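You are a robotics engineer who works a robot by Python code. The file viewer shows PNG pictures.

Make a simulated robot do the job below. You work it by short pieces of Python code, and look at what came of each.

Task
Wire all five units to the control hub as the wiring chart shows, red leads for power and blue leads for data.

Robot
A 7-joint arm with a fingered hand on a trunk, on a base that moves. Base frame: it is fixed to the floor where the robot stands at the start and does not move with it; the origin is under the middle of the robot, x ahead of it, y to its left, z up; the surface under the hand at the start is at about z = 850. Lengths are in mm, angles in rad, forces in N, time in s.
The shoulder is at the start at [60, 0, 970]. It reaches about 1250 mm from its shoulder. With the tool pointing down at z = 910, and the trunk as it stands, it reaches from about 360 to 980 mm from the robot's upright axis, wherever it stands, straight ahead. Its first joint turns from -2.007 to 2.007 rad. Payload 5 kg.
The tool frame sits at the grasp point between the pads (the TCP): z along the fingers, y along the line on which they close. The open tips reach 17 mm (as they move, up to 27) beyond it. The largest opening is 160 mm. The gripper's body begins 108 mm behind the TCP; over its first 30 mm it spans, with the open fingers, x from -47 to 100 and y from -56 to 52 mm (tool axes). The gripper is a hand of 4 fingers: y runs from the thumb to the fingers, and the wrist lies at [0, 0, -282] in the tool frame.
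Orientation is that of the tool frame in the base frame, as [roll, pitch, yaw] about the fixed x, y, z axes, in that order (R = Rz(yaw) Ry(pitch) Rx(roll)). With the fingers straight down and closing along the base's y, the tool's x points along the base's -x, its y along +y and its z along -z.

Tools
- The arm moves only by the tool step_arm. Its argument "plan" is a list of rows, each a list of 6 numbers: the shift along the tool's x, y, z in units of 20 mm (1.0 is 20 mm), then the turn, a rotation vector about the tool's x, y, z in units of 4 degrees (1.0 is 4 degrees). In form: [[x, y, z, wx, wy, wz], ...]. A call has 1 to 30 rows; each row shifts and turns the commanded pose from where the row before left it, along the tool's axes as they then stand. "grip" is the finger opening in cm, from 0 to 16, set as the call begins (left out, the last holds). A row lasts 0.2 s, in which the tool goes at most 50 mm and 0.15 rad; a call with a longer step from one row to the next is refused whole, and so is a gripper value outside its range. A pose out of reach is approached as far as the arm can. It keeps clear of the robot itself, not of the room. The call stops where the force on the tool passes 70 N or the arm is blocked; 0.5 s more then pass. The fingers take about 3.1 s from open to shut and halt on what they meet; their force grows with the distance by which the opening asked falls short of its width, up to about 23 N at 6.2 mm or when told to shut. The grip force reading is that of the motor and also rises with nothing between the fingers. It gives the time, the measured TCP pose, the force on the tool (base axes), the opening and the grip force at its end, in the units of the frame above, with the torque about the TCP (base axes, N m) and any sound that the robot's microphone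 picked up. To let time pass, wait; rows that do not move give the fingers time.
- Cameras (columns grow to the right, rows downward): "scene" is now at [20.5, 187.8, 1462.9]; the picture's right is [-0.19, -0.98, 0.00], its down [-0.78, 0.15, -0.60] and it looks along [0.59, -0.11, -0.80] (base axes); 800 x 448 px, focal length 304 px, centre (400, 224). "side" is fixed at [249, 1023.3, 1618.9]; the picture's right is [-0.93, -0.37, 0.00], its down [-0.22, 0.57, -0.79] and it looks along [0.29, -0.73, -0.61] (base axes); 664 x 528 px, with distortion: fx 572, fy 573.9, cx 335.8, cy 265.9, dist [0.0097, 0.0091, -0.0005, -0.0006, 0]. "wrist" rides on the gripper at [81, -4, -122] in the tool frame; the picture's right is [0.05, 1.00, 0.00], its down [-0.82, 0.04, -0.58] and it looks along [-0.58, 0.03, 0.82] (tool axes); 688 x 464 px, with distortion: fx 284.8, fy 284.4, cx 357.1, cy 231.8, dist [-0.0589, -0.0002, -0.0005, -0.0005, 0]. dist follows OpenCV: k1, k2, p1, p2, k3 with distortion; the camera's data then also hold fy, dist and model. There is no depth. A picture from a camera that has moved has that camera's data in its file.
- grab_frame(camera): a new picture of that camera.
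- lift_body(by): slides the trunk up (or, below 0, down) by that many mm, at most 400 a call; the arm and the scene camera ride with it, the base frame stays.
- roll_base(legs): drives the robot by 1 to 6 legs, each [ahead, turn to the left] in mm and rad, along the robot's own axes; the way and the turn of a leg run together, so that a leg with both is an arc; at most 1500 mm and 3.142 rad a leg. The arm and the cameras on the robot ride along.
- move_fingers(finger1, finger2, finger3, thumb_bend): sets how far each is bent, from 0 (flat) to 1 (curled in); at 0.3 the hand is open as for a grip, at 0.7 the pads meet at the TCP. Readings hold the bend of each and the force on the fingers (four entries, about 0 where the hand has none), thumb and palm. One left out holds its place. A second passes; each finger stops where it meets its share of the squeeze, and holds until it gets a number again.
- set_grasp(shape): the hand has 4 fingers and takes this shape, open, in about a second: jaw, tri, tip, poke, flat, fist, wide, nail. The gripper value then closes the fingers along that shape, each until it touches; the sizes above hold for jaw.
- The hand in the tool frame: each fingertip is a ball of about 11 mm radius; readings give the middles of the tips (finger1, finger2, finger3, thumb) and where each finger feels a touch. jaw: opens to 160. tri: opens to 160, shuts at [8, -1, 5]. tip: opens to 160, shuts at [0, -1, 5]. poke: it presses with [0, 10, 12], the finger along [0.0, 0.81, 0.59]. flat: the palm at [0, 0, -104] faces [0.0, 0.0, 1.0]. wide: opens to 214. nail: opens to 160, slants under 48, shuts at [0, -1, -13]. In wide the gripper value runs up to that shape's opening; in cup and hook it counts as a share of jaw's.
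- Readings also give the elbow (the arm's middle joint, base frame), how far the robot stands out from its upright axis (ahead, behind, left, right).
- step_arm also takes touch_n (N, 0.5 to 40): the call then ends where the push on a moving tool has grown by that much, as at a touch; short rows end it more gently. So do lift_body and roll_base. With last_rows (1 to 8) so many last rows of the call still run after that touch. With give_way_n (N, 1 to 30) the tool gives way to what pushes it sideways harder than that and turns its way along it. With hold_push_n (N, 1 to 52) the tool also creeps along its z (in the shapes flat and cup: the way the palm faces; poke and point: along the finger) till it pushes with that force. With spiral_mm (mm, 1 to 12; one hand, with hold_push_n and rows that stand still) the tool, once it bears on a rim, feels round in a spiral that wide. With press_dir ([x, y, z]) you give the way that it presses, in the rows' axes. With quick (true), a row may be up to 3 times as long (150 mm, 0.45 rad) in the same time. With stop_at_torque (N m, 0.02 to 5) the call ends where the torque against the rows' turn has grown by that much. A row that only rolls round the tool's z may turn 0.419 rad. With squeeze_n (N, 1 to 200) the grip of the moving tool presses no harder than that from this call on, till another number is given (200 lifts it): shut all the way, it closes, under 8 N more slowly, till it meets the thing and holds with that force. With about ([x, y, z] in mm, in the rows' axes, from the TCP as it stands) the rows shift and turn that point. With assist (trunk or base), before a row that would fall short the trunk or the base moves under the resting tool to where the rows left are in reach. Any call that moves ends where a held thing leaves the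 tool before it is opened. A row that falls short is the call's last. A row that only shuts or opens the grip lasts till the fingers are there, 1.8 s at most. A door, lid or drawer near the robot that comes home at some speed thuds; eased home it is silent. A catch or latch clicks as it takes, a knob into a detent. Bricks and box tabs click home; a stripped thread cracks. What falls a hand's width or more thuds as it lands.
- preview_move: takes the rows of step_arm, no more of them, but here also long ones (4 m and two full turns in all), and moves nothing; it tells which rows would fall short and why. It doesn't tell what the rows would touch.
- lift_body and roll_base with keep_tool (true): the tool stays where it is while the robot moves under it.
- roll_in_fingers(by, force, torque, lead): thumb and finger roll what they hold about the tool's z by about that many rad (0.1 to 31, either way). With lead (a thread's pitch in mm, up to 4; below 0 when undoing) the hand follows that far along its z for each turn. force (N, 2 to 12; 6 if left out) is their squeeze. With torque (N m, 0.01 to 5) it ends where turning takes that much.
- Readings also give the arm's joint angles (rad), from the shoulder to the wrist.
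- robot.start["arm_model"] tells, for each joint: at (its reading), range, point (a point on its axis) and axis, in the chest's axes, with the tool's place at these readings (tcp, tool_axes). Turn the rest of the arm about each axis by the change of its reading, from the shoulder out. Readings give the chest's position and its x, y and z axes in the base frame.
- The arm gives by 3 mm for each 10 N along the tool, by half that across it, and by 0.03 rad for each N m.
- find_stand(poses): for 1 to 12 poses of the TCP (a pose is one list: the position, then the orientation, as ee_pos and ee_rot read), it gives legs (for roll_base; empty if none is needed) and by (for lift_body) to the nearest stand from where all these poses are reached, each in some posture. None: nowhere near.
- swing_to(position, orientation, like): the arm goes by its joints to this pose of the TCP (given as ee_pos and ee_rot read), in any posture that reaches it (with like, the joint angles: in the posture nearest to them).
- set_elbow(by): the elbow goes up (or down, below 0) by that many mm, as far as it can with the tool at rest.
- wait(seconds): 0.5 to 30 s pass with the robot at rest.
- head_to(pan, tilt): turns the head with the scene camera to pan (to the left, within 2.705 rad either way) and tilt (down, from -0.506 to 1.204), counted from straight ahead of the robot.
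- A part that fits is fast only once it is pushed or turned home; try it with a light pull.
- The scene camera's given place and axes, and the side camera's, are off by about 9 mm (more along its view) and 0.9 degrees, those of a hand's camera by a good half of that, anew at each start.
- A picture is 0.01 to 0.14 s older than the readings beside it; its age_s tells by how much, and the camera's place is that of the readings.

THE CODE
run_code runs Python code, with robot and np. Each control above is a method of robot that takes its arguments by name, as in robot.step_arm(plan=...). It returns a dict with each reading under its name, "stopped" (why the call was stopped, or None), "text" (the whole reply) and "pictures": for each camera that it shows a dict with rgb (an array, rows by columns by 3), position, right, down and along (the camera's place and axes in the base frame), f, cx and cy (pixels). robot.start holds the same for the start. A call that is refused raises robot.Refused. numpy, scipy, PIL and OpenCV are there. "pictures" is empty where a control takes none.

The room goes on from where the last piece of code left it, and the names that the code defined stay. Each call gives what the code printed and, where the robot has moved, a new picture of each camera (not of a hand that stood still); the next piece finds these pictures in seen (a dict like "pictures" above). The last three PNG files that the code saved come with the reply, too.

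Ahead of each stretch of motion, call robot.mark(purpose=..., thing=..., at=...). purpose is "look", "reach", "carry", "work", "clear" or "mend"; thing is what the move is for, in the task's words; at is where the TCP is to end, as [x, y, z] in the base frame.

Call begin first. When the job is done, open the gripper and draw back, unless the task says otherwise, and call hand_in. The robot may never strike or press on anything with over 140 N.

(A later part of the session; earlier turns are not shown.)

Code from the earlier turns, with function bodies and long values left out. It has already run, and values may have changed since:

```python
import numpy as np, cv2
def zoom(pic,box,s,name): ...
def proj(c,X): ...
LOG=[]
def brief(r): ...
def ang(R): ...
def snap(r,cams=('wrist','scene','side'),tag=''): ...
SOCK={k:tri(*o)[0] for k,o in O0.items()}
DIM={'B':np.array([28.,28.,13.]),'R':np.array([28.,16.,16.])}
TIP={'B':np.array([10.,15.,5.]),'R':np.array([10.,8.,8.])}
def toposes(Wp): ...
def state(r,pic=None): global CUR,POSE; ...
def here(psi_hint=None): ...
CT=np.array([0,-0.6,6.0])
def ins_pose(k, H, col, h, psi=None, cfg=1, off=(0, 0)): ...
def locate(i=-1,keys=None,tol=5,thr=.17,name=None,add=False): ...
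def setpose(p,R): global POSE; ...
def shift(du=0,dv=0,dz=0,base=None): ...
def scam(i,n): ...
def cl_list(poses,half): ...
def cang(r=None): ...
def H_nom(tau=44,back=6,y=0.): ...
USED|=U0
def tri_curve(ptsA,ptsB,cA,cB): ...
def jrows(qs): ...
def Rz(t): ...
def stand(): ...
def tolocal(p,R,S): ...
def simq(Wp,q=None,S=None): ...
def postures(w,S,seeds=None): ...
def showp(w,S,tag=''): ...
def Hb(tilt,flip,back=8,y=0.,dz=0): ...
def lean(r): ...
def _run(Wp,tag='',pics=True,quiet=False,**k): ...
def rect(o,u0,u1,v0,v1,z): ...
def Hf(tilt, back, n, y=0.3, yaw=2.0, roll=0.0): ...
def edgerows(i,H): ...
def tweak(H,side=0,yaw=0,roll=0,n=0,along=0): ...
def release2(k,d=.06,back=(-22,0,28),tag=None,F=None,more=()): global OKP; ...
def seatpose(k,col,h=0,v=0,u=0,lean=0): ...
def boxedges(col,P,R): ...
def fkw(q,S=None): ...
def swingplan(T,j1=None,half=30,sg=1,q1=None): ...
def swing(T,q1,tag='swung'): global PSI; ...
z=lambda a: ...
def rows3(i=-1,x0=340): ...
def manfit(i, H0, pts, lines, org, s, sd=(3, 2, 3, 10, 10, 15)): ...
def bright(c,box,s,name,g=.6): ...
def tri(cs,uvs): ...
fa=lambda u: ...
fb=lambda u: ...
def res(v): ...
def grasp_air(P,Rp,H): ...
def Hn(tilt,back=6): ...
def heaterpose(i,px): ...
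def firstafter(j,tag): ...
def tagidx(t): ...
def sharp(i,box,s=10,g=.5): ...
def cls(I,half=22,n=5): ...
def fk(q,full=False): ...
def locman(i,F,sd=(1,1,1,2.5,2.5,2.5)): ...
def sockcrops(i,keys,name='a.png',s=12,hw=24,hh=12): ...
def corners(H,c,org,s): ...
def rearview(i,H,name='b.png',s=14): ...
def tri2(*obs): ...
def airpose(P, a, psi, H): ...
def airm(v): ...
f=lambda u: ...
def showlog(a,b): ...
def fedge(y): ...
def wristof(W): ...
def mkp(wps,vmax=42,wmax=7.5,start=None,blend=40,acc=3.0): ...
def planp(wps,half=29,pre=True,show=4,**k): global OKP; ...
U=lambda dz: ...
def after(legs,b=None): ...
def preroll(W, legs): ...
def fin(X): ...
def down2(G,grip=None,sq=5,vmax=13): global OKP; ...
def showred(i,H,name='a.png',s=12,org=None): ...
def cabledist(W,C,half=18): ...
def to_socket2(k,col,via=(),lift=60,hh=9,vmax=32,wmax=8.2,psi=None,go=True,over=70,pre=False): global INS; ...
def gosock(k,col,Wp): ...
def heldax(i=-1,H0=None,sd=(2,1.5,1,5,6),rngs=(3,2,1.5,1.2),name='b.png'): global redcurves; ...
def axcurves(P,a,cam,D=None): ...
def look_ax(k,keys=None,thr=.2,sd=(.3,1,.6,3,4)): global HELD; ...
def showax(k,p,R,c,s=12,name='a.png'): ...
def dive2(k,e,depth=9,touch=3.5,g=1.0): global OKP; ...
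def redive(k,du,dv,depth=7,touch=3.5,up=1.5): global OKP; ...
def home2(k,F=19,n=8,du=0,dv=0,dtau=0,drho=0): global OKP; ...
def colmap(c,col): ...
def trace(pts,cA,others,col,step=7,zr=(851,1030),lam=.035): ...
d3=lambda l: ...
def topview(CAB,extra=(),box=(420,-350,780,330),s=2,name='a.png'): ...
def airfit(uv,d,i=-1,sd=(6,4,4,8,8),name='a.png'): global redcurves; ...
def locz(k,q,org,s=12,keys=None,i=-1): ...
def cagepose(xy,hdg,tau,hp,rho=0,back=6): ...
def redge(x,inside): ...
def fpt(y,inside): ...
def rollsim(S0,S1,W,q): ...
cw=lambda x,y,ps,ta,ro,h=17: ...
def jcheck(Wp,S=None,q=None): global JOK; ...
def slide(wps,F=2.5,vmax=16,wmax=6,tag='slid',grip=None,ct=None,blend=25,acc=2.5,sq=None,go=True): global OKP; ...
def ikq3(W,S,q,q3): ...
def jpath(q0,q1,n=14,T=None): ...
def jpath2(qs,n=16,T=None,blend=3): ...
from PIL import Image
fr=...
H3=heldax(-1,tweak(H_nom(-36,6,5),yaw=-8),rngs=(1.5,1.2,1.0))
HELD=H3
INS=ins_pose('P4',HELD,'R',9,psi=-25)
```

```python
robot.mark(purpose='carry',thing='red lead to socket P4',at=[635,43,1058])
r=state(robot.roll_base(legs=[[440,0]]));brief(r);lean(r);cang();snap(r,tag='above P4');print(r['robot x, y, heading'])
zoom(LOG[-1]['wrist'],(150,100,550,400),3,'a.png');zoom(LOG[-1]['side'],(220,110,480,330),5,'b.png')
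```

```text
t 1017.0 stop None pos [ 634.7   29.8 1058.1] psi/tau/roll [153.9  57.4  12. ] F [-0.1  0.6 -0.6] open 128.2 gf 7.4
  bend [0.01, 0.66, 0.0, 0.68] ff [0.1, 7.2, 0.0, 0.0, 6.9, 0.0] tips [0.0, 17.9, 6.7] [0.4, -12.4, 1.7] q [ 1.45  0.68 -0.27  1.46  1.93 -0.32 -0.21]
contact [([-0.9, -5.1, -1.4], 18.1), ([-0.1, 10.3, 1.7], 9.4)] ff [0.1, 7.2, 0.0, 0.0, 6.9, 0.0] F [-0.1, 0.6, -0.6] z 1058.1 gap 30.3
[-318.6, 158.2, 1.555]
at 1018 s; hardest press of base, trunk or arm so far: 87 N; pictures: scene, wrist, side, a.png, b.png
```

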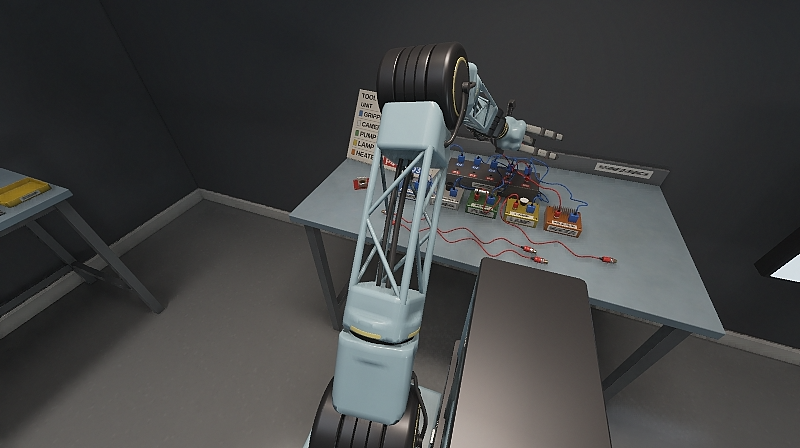

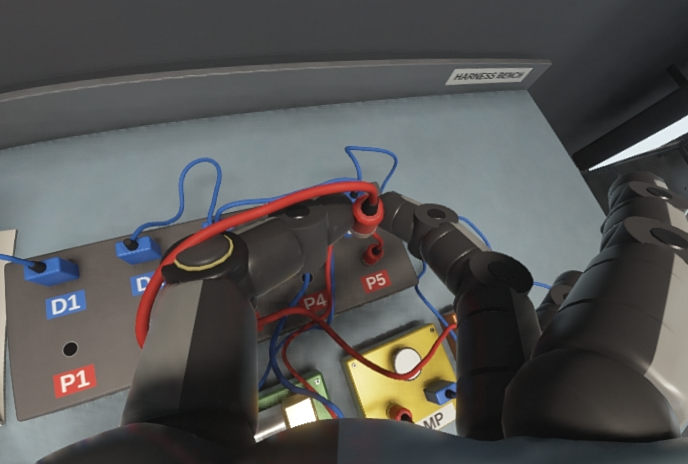

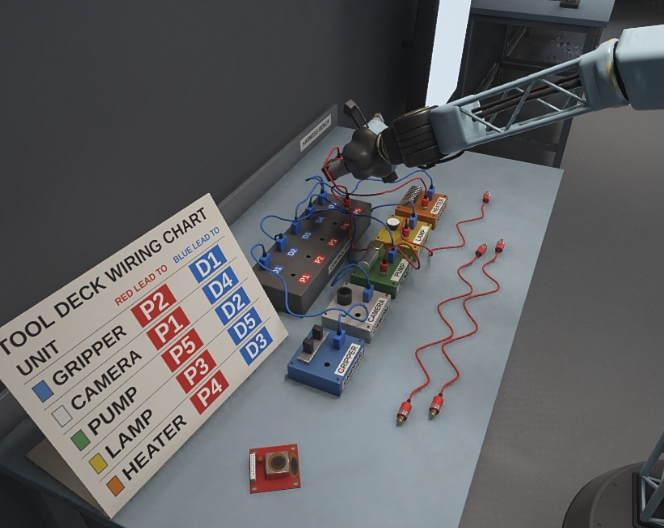

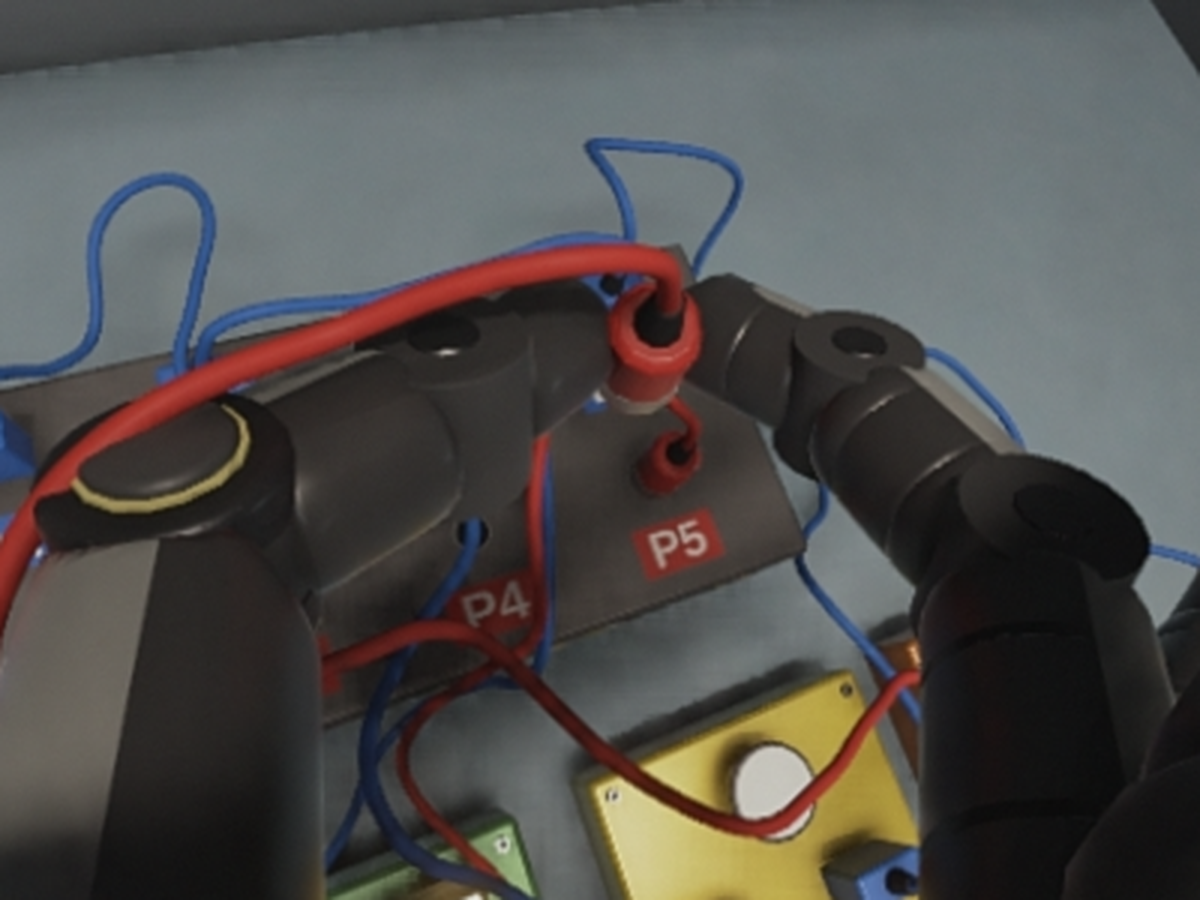

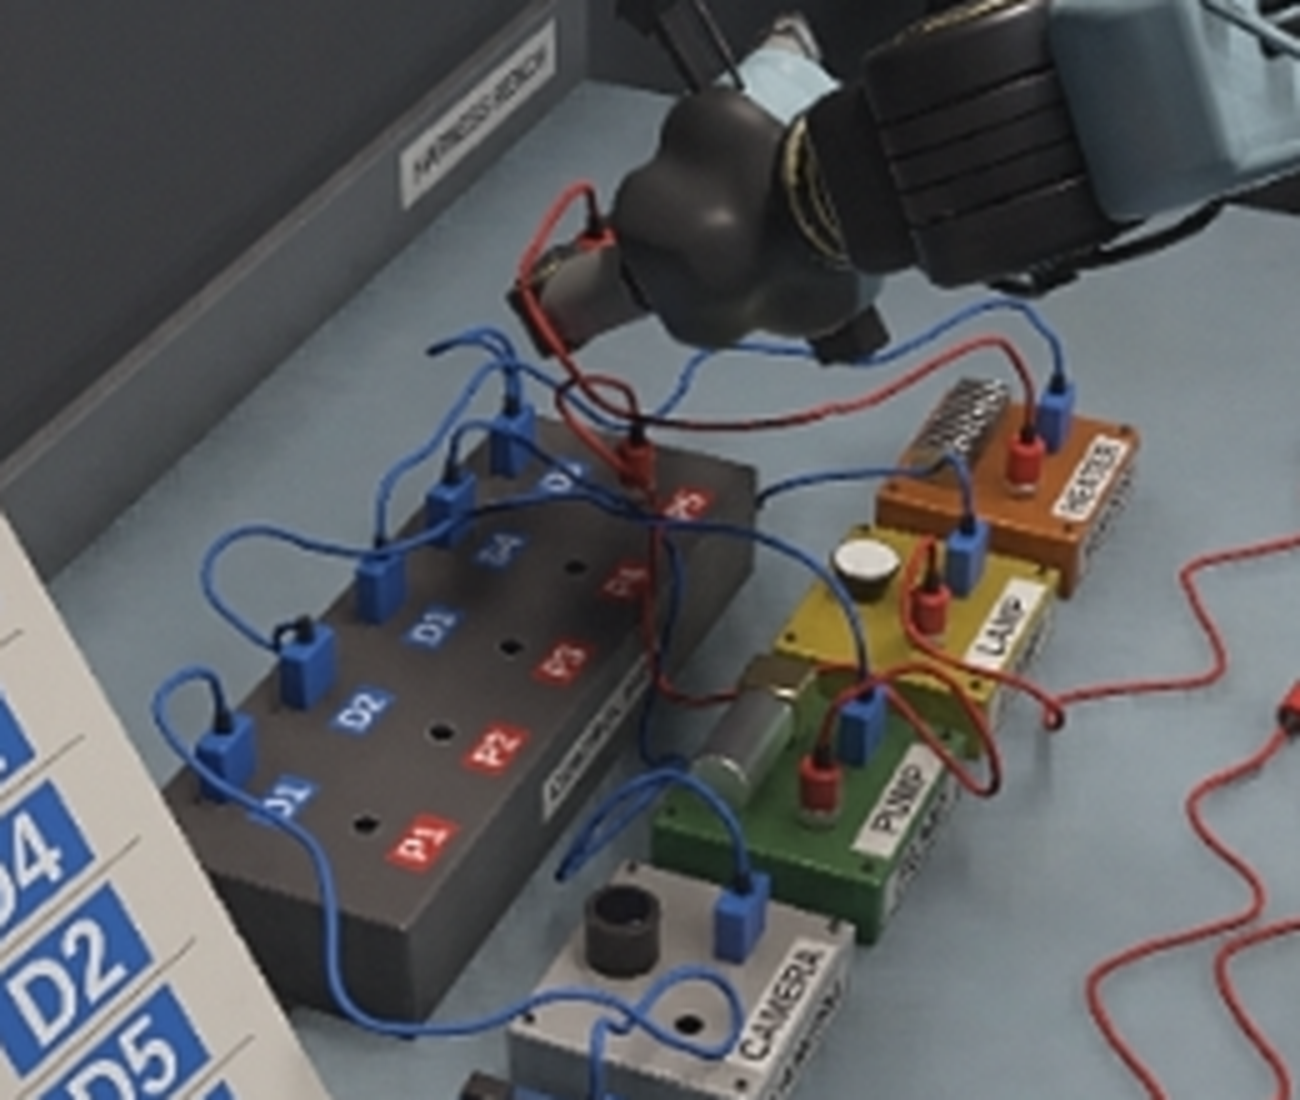

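```python
print(USED)
p,R,c=locate(-1,['P1','P2','P3'],thr=.25,tol=7)
print(p,ang(R),here())
im=LOG[-1]['wrist']['rgb'].copy();s=2;im=np.array(Image.fromarray(im).resize((688*s,464*s),Image.LANCZOS)).copy()
for k in SOCK:
    u=(proj(c,SOCK[k])+.5)*s
    if abs(u).max()<3000: cv2.circle(im,tuple(u.astype(int)),3,(0,255,0),1);cv2.putText(im,k,tuple(u.astype(int)+5),0,.5,(0,255,0))
Image.fromarray(im).save('a.png')
HELD=heldax(-1,HELD,rngs=(1.5,1.2,1.0))
```

```text
{'P5', 'D3', 'cD', 'lD', 'pP', 'gD', 'D5', 'D2', 'hP', 'D1', 'lP', 'pD', 'D4', 'hD'}
locate [ 0.49  0.    0.53  0.29  1.39 -0.27] {'P1': (np.float64(0.05), [0.0, -0.0])}
[ 634.61   29.32 1057.35] [153.92  57.39  12.01] [ 634.7    30.04 1057.63 -206.07   57.36   11.92]
red fit [-0.64  0.04 -0.58 -0.67  0.42] n 75 err 0.17
held [-5.68  4.88  7.1 ] tilt 36.1 yaw -4.7 tips [array([ -5.9, -12.6,   3. ]), array([-6.7, 17.9, -0.8])]
origin [341 188]
at 1018 s; hardest press of base, trunk or arm so far: 87 N; pictures: a.png, b.png
```

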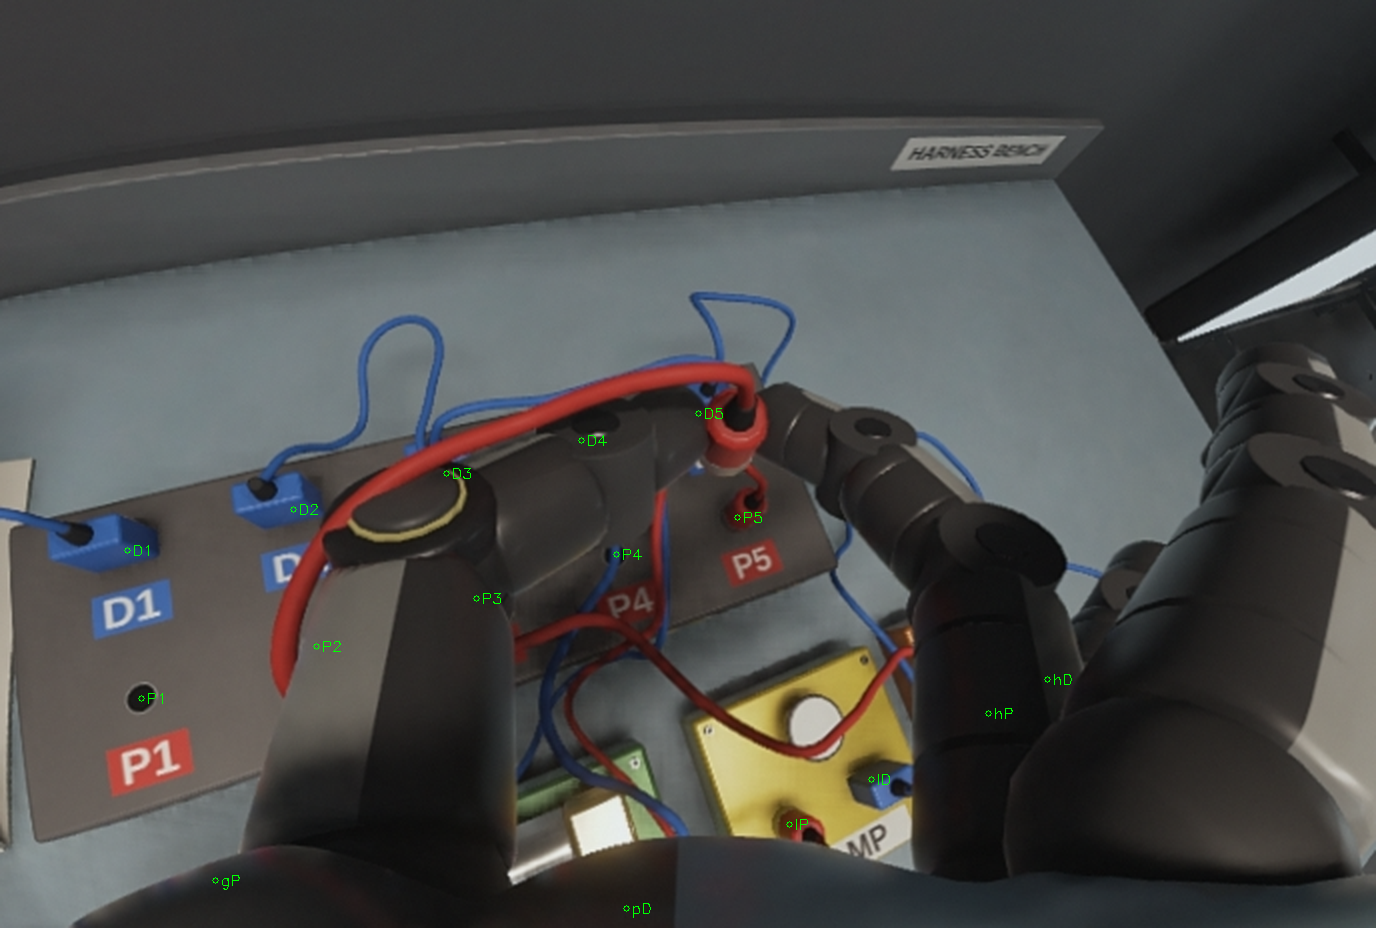

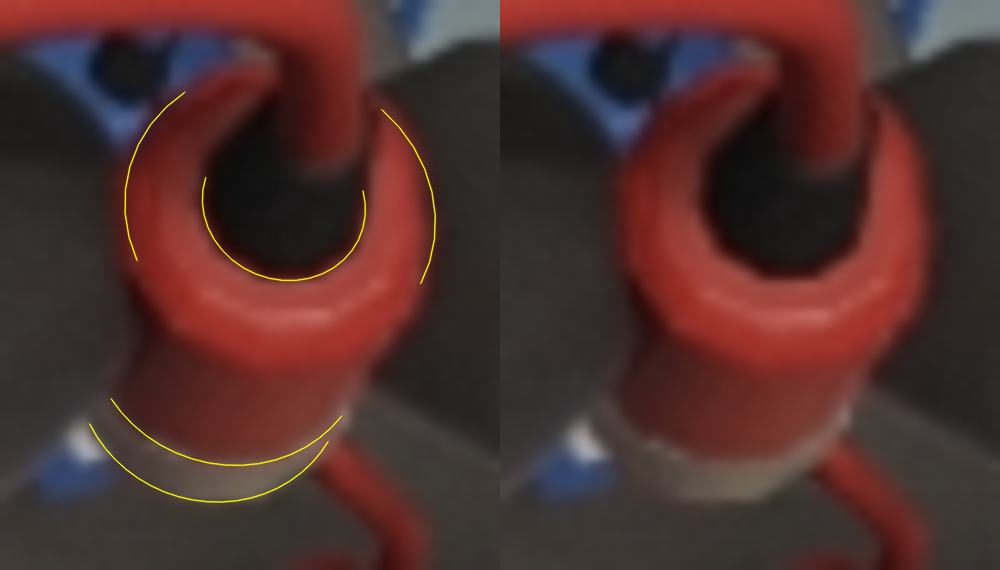

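```python
print(c['position'],SOCK['P4'])
zoom(LOG[-1]['scene'],(430,130,590,240),8,'a.png');zoom(LOG[-1]['wrist'],(230,230,400,440),6,'b.png')
```

```text
[ 592.48   85.29 1187.13] [637.2   39.5  911.34]
at 1018 s; hardest press of base, trunk or arm so far: 87 N; pictures: a.png, b.png
```

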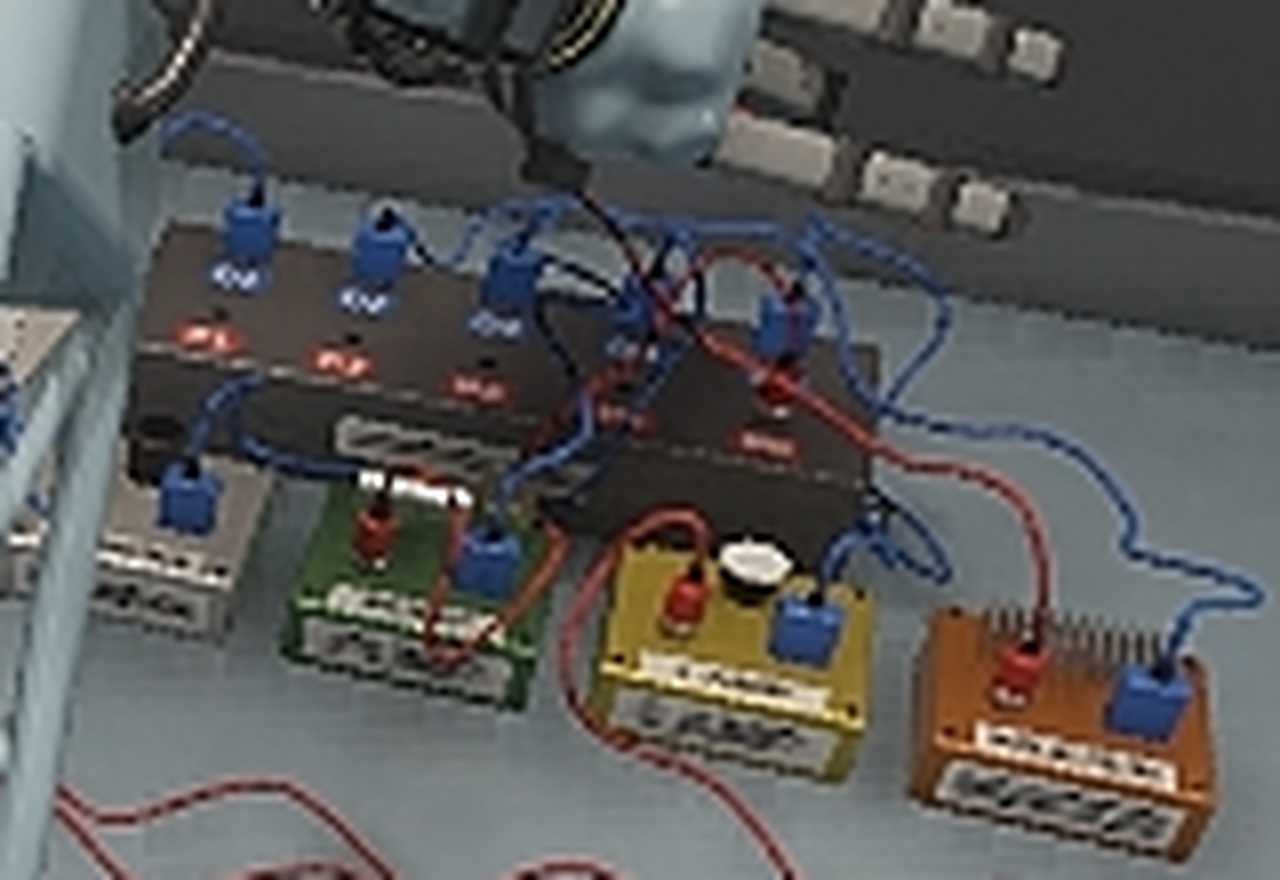

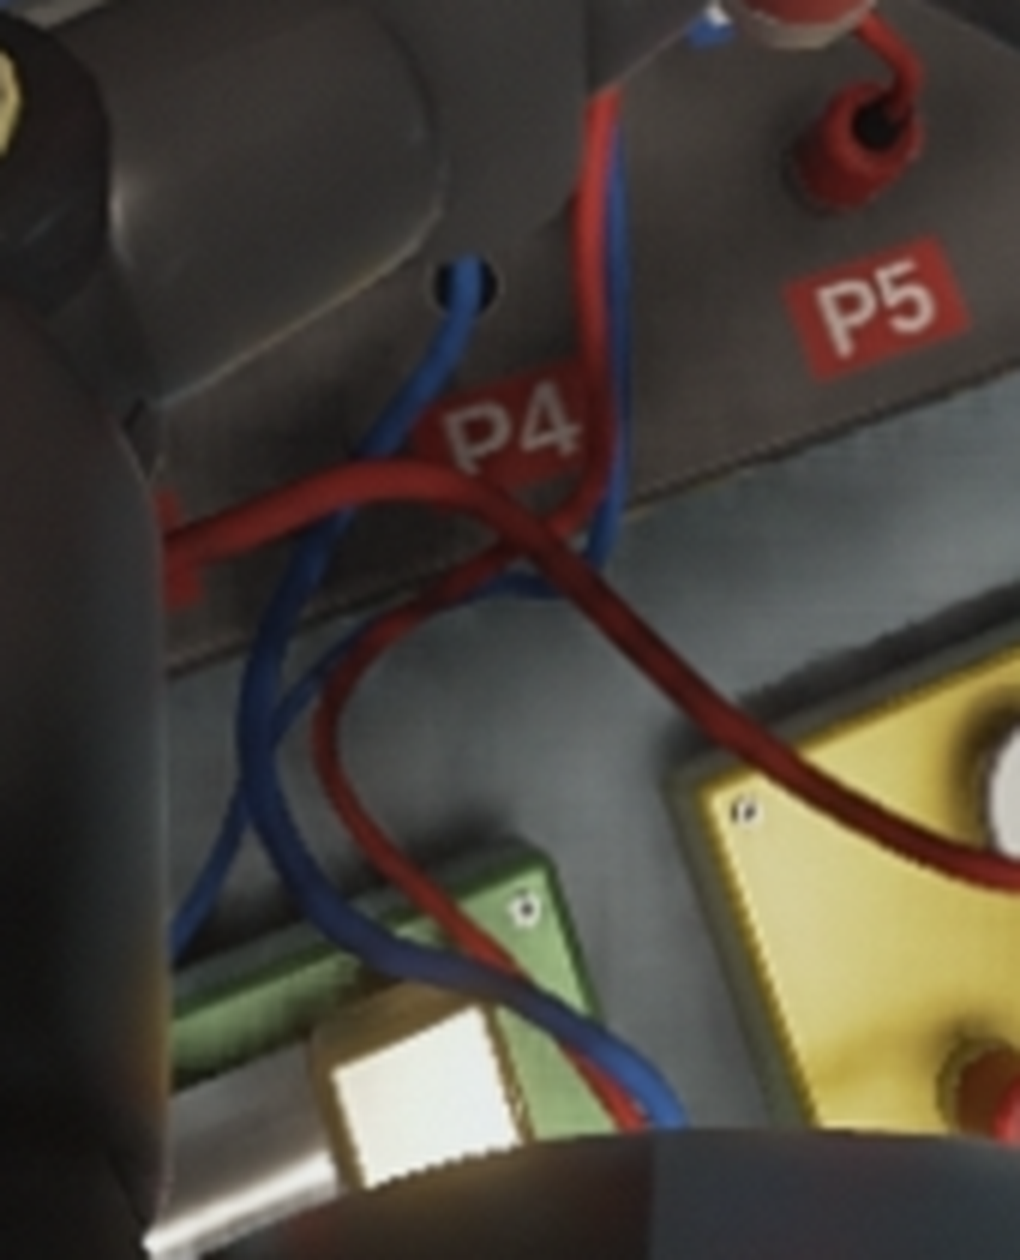

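```python
cs=scam(-1,'side');
A=np.array([(468,260),(440,360),(370,460),(300,560),(258,700),(265,820),(340,920),(480,985),(620,1060)])/6+230-.5
B=np.array([(862,690),(855,620),(820,565),(760,535),(660,520),(560,500),(480,510),(400,550),(330,545),(250,530)])/5+[220,110]-.5
o=tri_curve(A,B,c,cs)
print('pump red')
A=np.array([(603,100),(590,230),(598,400),(570,520),(470,570),(370,640),(325,740),(370,850),(480,950)])/6+230-.5
B=np.array([(635,430),(620,390),(590,380),(562,395),(580,430),(620,465),(655,500),(655,600),(660,685),(690,700),(740,695)])/5+[220,110]-.5
o=tri_curve(A,B,c,cs)
print('held red')
A=np.array([(170,550),(380,475),(500,510),(640,640),(800,780),(1000,870)])/6+230-.5
B=np.array([(525,285),(560,350),(590,395),(640,420),(740,425),(840,408),(940,360),(990,340),(1025,380)])/5+[220,110]-.5
o=tri_curve(A,B,c,cs)
```

```text
[307.5  272.83] [634.  45. 949.] 0.7
[302.83 289.5 ] [622.  54. 955.] 0.0
[291.17 306.17] [612.  68. 965.] 0.4
[279.5  322.83] [604.  80. 973.] 0.4
[272.5  346.17] [591.  89. 980.] 0.2
[273.67 366.17] [579.  92. 982.] 0.1
[286.17 382.83] [566.  89. 981.] 0.1
[309.5  393.67] [553.  77. 974.] 0.1
[332.83 406.17] [536.  65. 963.] 0.5
pump red
[330.   246.17] [643.  26. 979.] 0.0
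[327.83 267.83] [629.  32. 971.] 0.1
[329.17 296.17] [609.  38. 961.] 0.3
[324.5  316.17] [598.  28. 847.] 0.5
[307.83 324.5 ] [595.  62. 973.] 0.2
[291.17 336.17] [592.  76. 984.] 0.3
[283.67 352.83] [584.  84. 985.] 0.1
[291.17 371.17] [562.  83. 889.] 0.1
[309.5  387.83] [542.  73. 891.] 6.2
held red
[257.83 321.17] [ 605.   91. 1032.] 0.5
[292.83 308.67] [ 606.   72. 1017.] 0.3
[312.83 314.5 ] [ 599.   61. 1007.] 0.5
[336.17 336.17] [ 581.   52. 1005.] 0.1
[362.83 359.5 ] [ 561.   42. 1002.] 0.5
[396.17 374.5 ] [ 544.   25. 1001.] 0.4
at 1018 s; hardest press of base, trunk or arm so far: 87 N; pictures: none, as the robot has not moved
```

```python
csn=scam(-1,'scene')
zoom(LOG[-1]['side'],(280,175,380,245),12,'a.png');zoom(LOG[-1]['scene'],(480,150,540,200),20,'b.png')
for X in ([634,45,949],[622,54,955],[612,68,965],[643,26,979],[629,32,971]):
    print(X,(proj(cs,np.array(X,float))+.5-[280,175])*12,(proj(csn,np.array(X,float))+.5-[480,150])*20)
print('P4',(proj(cs,SOCK['P4'])+.5-[280,175])*12,(proj(csn,SOCK['P4'])+.5-[480,150])*20)
```

```text
[634, 45, 949] [665.54 428.11] [580.01 409.71]
[622, 54, 955] [709.82 438.44] [534.51 406.6 ]
[612, 68, 965] [734.46 442.02] [465.72 374.83]
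[643, 26, 979] [656.85 223.12] [726.8  260.87]
[629, 32, 971] [717.49 292.71] [679.74 331.18]
P4 [660.79 582.84] [564.25 575.81]
at 1018 s; hardest press of base, trunk or arm so far: 87 N; pictures: a.png, b.png
```

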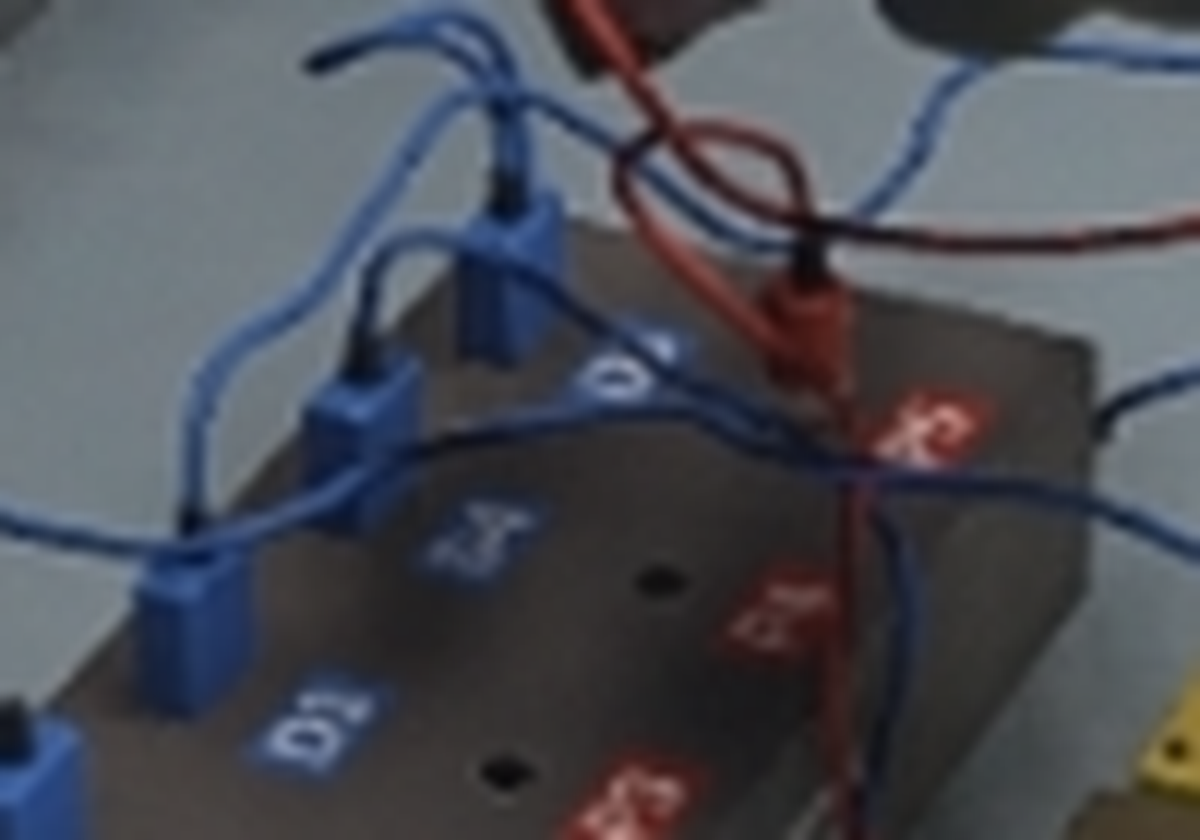

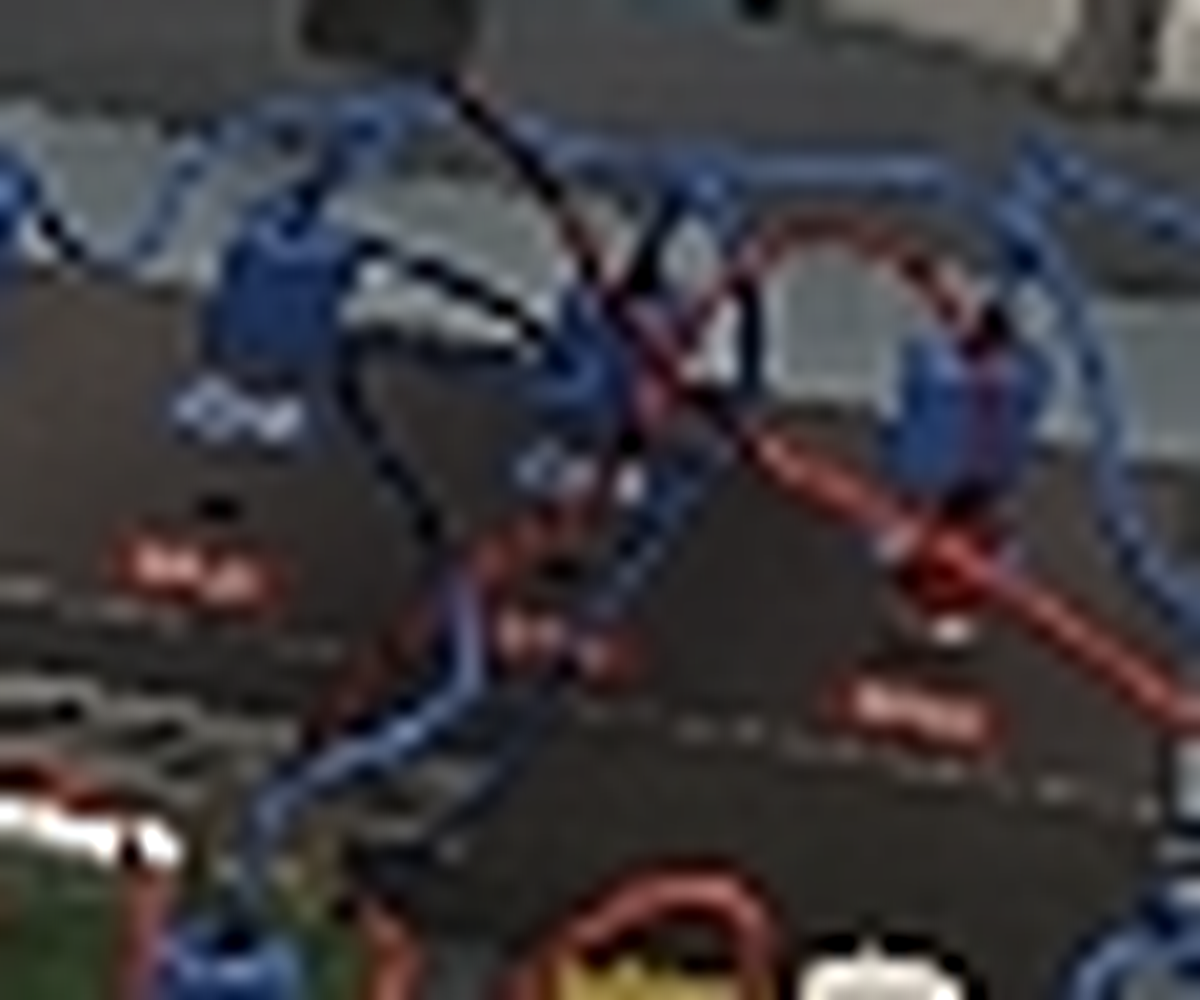

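```python
A=np.array([(660,408),(600,412),(520,430),(440,450),(370,475),(300,515)])/12+[280,175]-.5
B=np.array([(600,400),(580,370),(530,325),(440,280),(360,240),(300,200)])/20+[480,150]-.5
o=tri_curve(A,B,cs,csn)
print('cam blue')
A=np.array([(618,170),(620,300),(615,450),(600,560)])/6+230-.5
B=np.array([(430,235),(520,275),(600,330),(680,385),(760,420),(850,480),(900,550),(905,640),(880,780)])/12+[280,175]-.5
o=tri_curve(A,B,c,cs)
A=np.array([(520,275),(600,330),(680,385),(760,420)])/12+[280,175]-.5
B=np.array([(700,180),(745,280),(750,380),(700,470),(620,580),(550,690)])/20+[480,150]-.5
o=tri_curve(A,B,cs,csn)
```

```text
[334.5 208.5] [636.  43. 951.] 0.0
[329.5  208.83] [632.  82. 975.] 0.0
[322.83 210.33] [650.  75. 963.] 0.0
[316.17 212.  ] [667.  71. 952.] 0.0
[310.33 214.08] [676.  82. 952.] 0.0
[304.5  217.42] [712.  36. 906.] 1.5
cam blue
[332.5  257.83] [641.  17. 940.] 0.3
[332.83 279.5 ] [622.  25. 941.] 0.1
[332.  304.5] [603.  33. 938.] 0.2
[329.5  322.83] [589.  40. 930.] 1.2
[322.83 197.42] [673.  18. 957.] 0.1
[329.5 202. ] [659.  14. 946.] 0.2
[336.17 206.58] [641.  19. 941.] 0.2
[342.83 209.5 ] [624.  24. 941.] 0.1
at 1018 s; hardest press of base, trunk or arm so far: 87 N; pictures: none, as the robot has not moved
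```

```python
setpose(p,R)
INS=ins_pose('P4',HELD,'R',9,psi=-25);h=here();INS[3]+=360*np.round((h[3]-INS[3])/360)
wp=[shift(0,2,66,INS),shift(0,1,49,INS),shift(0,-7,37,INS),shift(0,-7,16,INS),shift(0,-1,4,INS),INS]
Wp=planp(wp,18,vmax=13,wmax=4,blend=7,acc=2);Wp=np.vstack([Wp,INS]);jcheck(Wp);print(np.round(Wp-INS,1))
print(cl_list(toposes([INS-U(9+10.3)]),17)[:5])
```

```text
clear: hub/nail 22.5@11, hub/thumb 25.2@11, hub/f2 28.5@11, plug D4/nail 31.0@11
11 rows; every row is in reach
q1 1.36..1.51 q2 0.68..0.80 q3 -0.43..-0.20 q4max 1.49 q5 1.90..2.01 |q6|min 0.12 q7 -0.22..0.04 err 0.000 chest -0.04 end [ 1.36  0.8  -0.43  1.49  1.9  -0.12  0.04] 
[[ -2.8 -16.2 104.9  -1.1   3.5   7.3]
 [ -2.5 -14.3 100.6  -0.9   3.1   6.5]
 [ -1.8  -9.8  91.1  -0.6   2.2   4.7]
 [ -1.   -4.9  80.6  -0.4   1.3   2.8]
 [ -0.2   0.1  70.   -0.1   0.4   0.8]
 [  0.1   1.6  58.6   0.   -0.    0. ]
 [ -0.   -0.4  47.2   0.   -0.    0. ]
 [ -0.4  -6.3  37.2   0.   -0.    0. ]
 [ -0.4  -7.   25.5   0.   -0.    0. ]
 [ -0.3  -5.8  14.    0.   -0.    0. ]
 [ -0.1  -1.4   4.5   0.   -0.    0. ]
 [ -0.   -0.   -0.    0.   -0.    0. ]
 [  0.    0.    0.    0.    0.    0. ]]
[(np.float64(3.3), 'hub', 'nail'), (np.float64(26.1), 'head', 'f3'), (np.float64(28.7), 'plug P5', 'f2'), (np.float64(30.4), 'plug D4', 'nail'), (np.float64(32.1), 'unit l', 'f3')]
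at 1020 s; hardest press of base, trunk or arm so far: 87 N; pictures: scene, wrist, side
```

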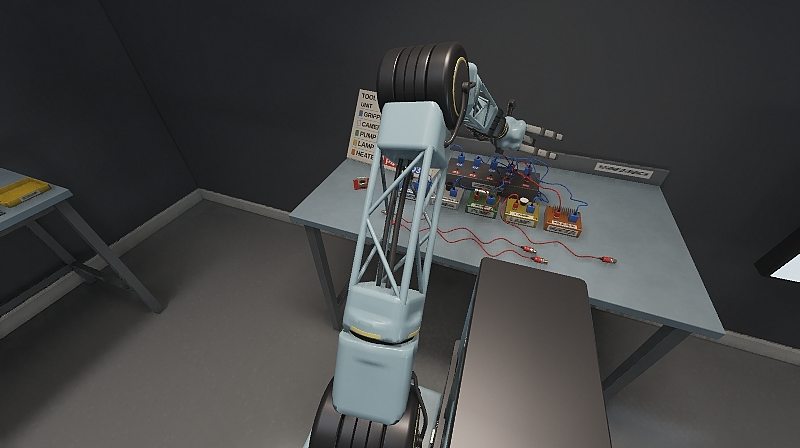

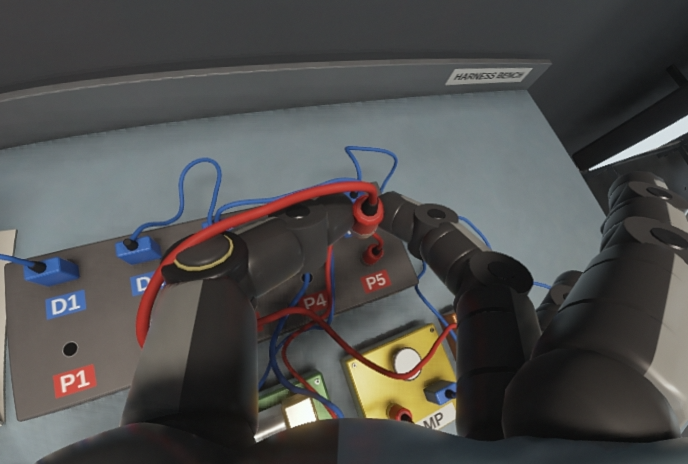

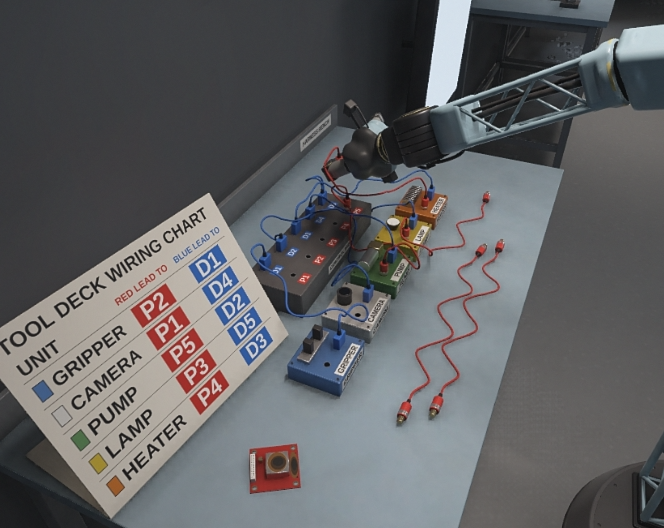

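```python
for ps in (-15,-20,-30,-35):
    I=ins_pose('P4',HELD,'R',9,psi=ps);I[3]+=360*np.round((h[3]-I[3])/360)
    W_=mkp([I+U(66),I-U(19)],vmax=13,wmax=4);print(ps,end=' ');jcheck(W_);print('   ',[(round(a,1),b,c_) for a,b,c_ in cl_list(toposes([I-U(9+10.3)]),17)[:4]])
```

```text
-15 q1 1.29..1.57 q2 0.67..0.85 q3 -0.62..-0.17 q4max 1.54 q5 1.93..2.12 |q6|min 0.02 q7 -0.29..-0.18 err 0.000 chest -0.00 end [ 1.29  0.85 -0.62  1.54  2.12  0.18 -0.21] 
    [(np.float64(3.3), 'hub', 'nail'), (np.float64(24.0), 'plug P5', 'f2'), (np.float64(34.6), 'head', 'f3'), (np.float64(34.8), 'plug D4', 'nail')]
-20 q1 1.25..1.53 q2 0.68..0.87 q3 -0.66..-0.21 q4max 1.52 q5 1.91..2.00 |q6|min 0.02 q7 -0.25..0.01 err 0.000 chest -0.03 end [ 1.25  0.87 -0.66  1.52  2.    0.1   0.  ] 
    [(np.float64(3.3), 'hub', 'nail'), (np.float64(26.4), 'plug P5', 'f2'), (np.float64(30.7), 'head', 'f3'), (np.float64(32.5), 'plug D4', 'nail')]
-30 q1 1.36..1.48 q2 0.68..0.83 q3 -0.40..-0.22 q4max 1.47 q5 1.90..2.02 |q6|min 0.21 q7 -0.22..0.10 err 0.000 chest -0.06 end [ 1.36  0.83 -0.4   1.47  1.9  -0.21  0.1 ] 
    [(np.float64(3.3), 'hub', 'nail'), (np.float64(21.4), 'head', 'f3'), (np.float64(28.6), 'plug D4', 'nail'), (np.float64(29.6), 'unit l', 'f3')]
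-35 q1 1.38..1.46 q2 0.68..0.84 q3 -0.34..-0.22 q4max 1.45 q5 1.93..2.05 |q6|min 0.32 q7 -0.22..0.07 err 0.000 chest -0.07 end [ 1.38  0.84 -0.34  1.43  1.97 -0.33  0.07] 
    [(np.float64(3.3), 'hub', 'nail'), (np.float64(16.3), 'head', 'f3'), (np.float64(27.2), 'plug D4', 'nail'), (np.float64(28.8), 'unit l', 'f3')]
at 1020 s; hardest press of base, trunk or arm so far: 87 N; pictures: none, as the robot has not moved
```

```python
INS=ins_pose('P4',HELD,'R',9,psi=-30);h=here();INS[3]+=360*np.round((h[3]-INS[3])/360)
wp=[shift(0,2,66,INS),shift(0,1,49,INS),shift(0,-7,37,INS),shift(0,-7,16,INS),shift(0,-1,4,INS),INS]
Wp=planp(wp,18,vmax=11,wmax=4,blend=7,acc=2);Wp=np.vstack([Wp,INS]);jcheck(Wp)
assert JOK
r=gosock('P4','R',Wp);cang()
zoom(LOG[-1]['wrist'],(280,160,460,310),6,'b.png');zoom(LOG[-1]['side'],(250,140,420,290),7,'c.png')
```

```text
clear: hub/nail 22.5@12, hub/thumb 25.2@12, hub/f2 28.5@12, plug D4/nail 29.1@12
12 rows; every row is in reach
q1 1.39..1.48 q2 0.68..0.80 q3 -0.35..-0.21 q4max 1.46 q5 1.93..2.04 |q6|min 0.25 q7 -0.22..0.03 err 0.000 chest -0.06 end [ 1.39  0.8  -0.35  1.46  1.94 -0.25  0.03] 
t 1025.6 stop None pos [638.3  46.6 952.2] psi/tau/roll [149.9  54.    4.8] F [-0.2  0.4  0. ] open 128.2 gf 7.5
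  bend [0.01, 0.66, 0.0, 0.68] ff [0.0, 7.2, 0.0, 0.1, 7.1, 0.0] tips [0.0, 17.9, 6.7] [0.4, -12.4, 1.7] q [ 1.4   0.8  -0.34  1.46  1.91 -0.26  0.04]
  miss [1.43 1.69 1.05 0.03 0.12 0.13] []
[None, [-0.2, 13.6, 6.2], None, [-0.4, -2.2, 2.9]]
contact [([-0.2, -4.3, -0.5], 7.1), ([-0.8, 10.2, 1.2], 8.0)] ff [0.0, 7.2, 0.0, 0.1, 7.1, 0.0] F [-0.2, 0.4, 0.0] z 952.2 gap 30.3
at 1026 s; hardest press of base, trunk or arm so far: 87 N; pictures: scene, wrist, side, b.png, c.png
```

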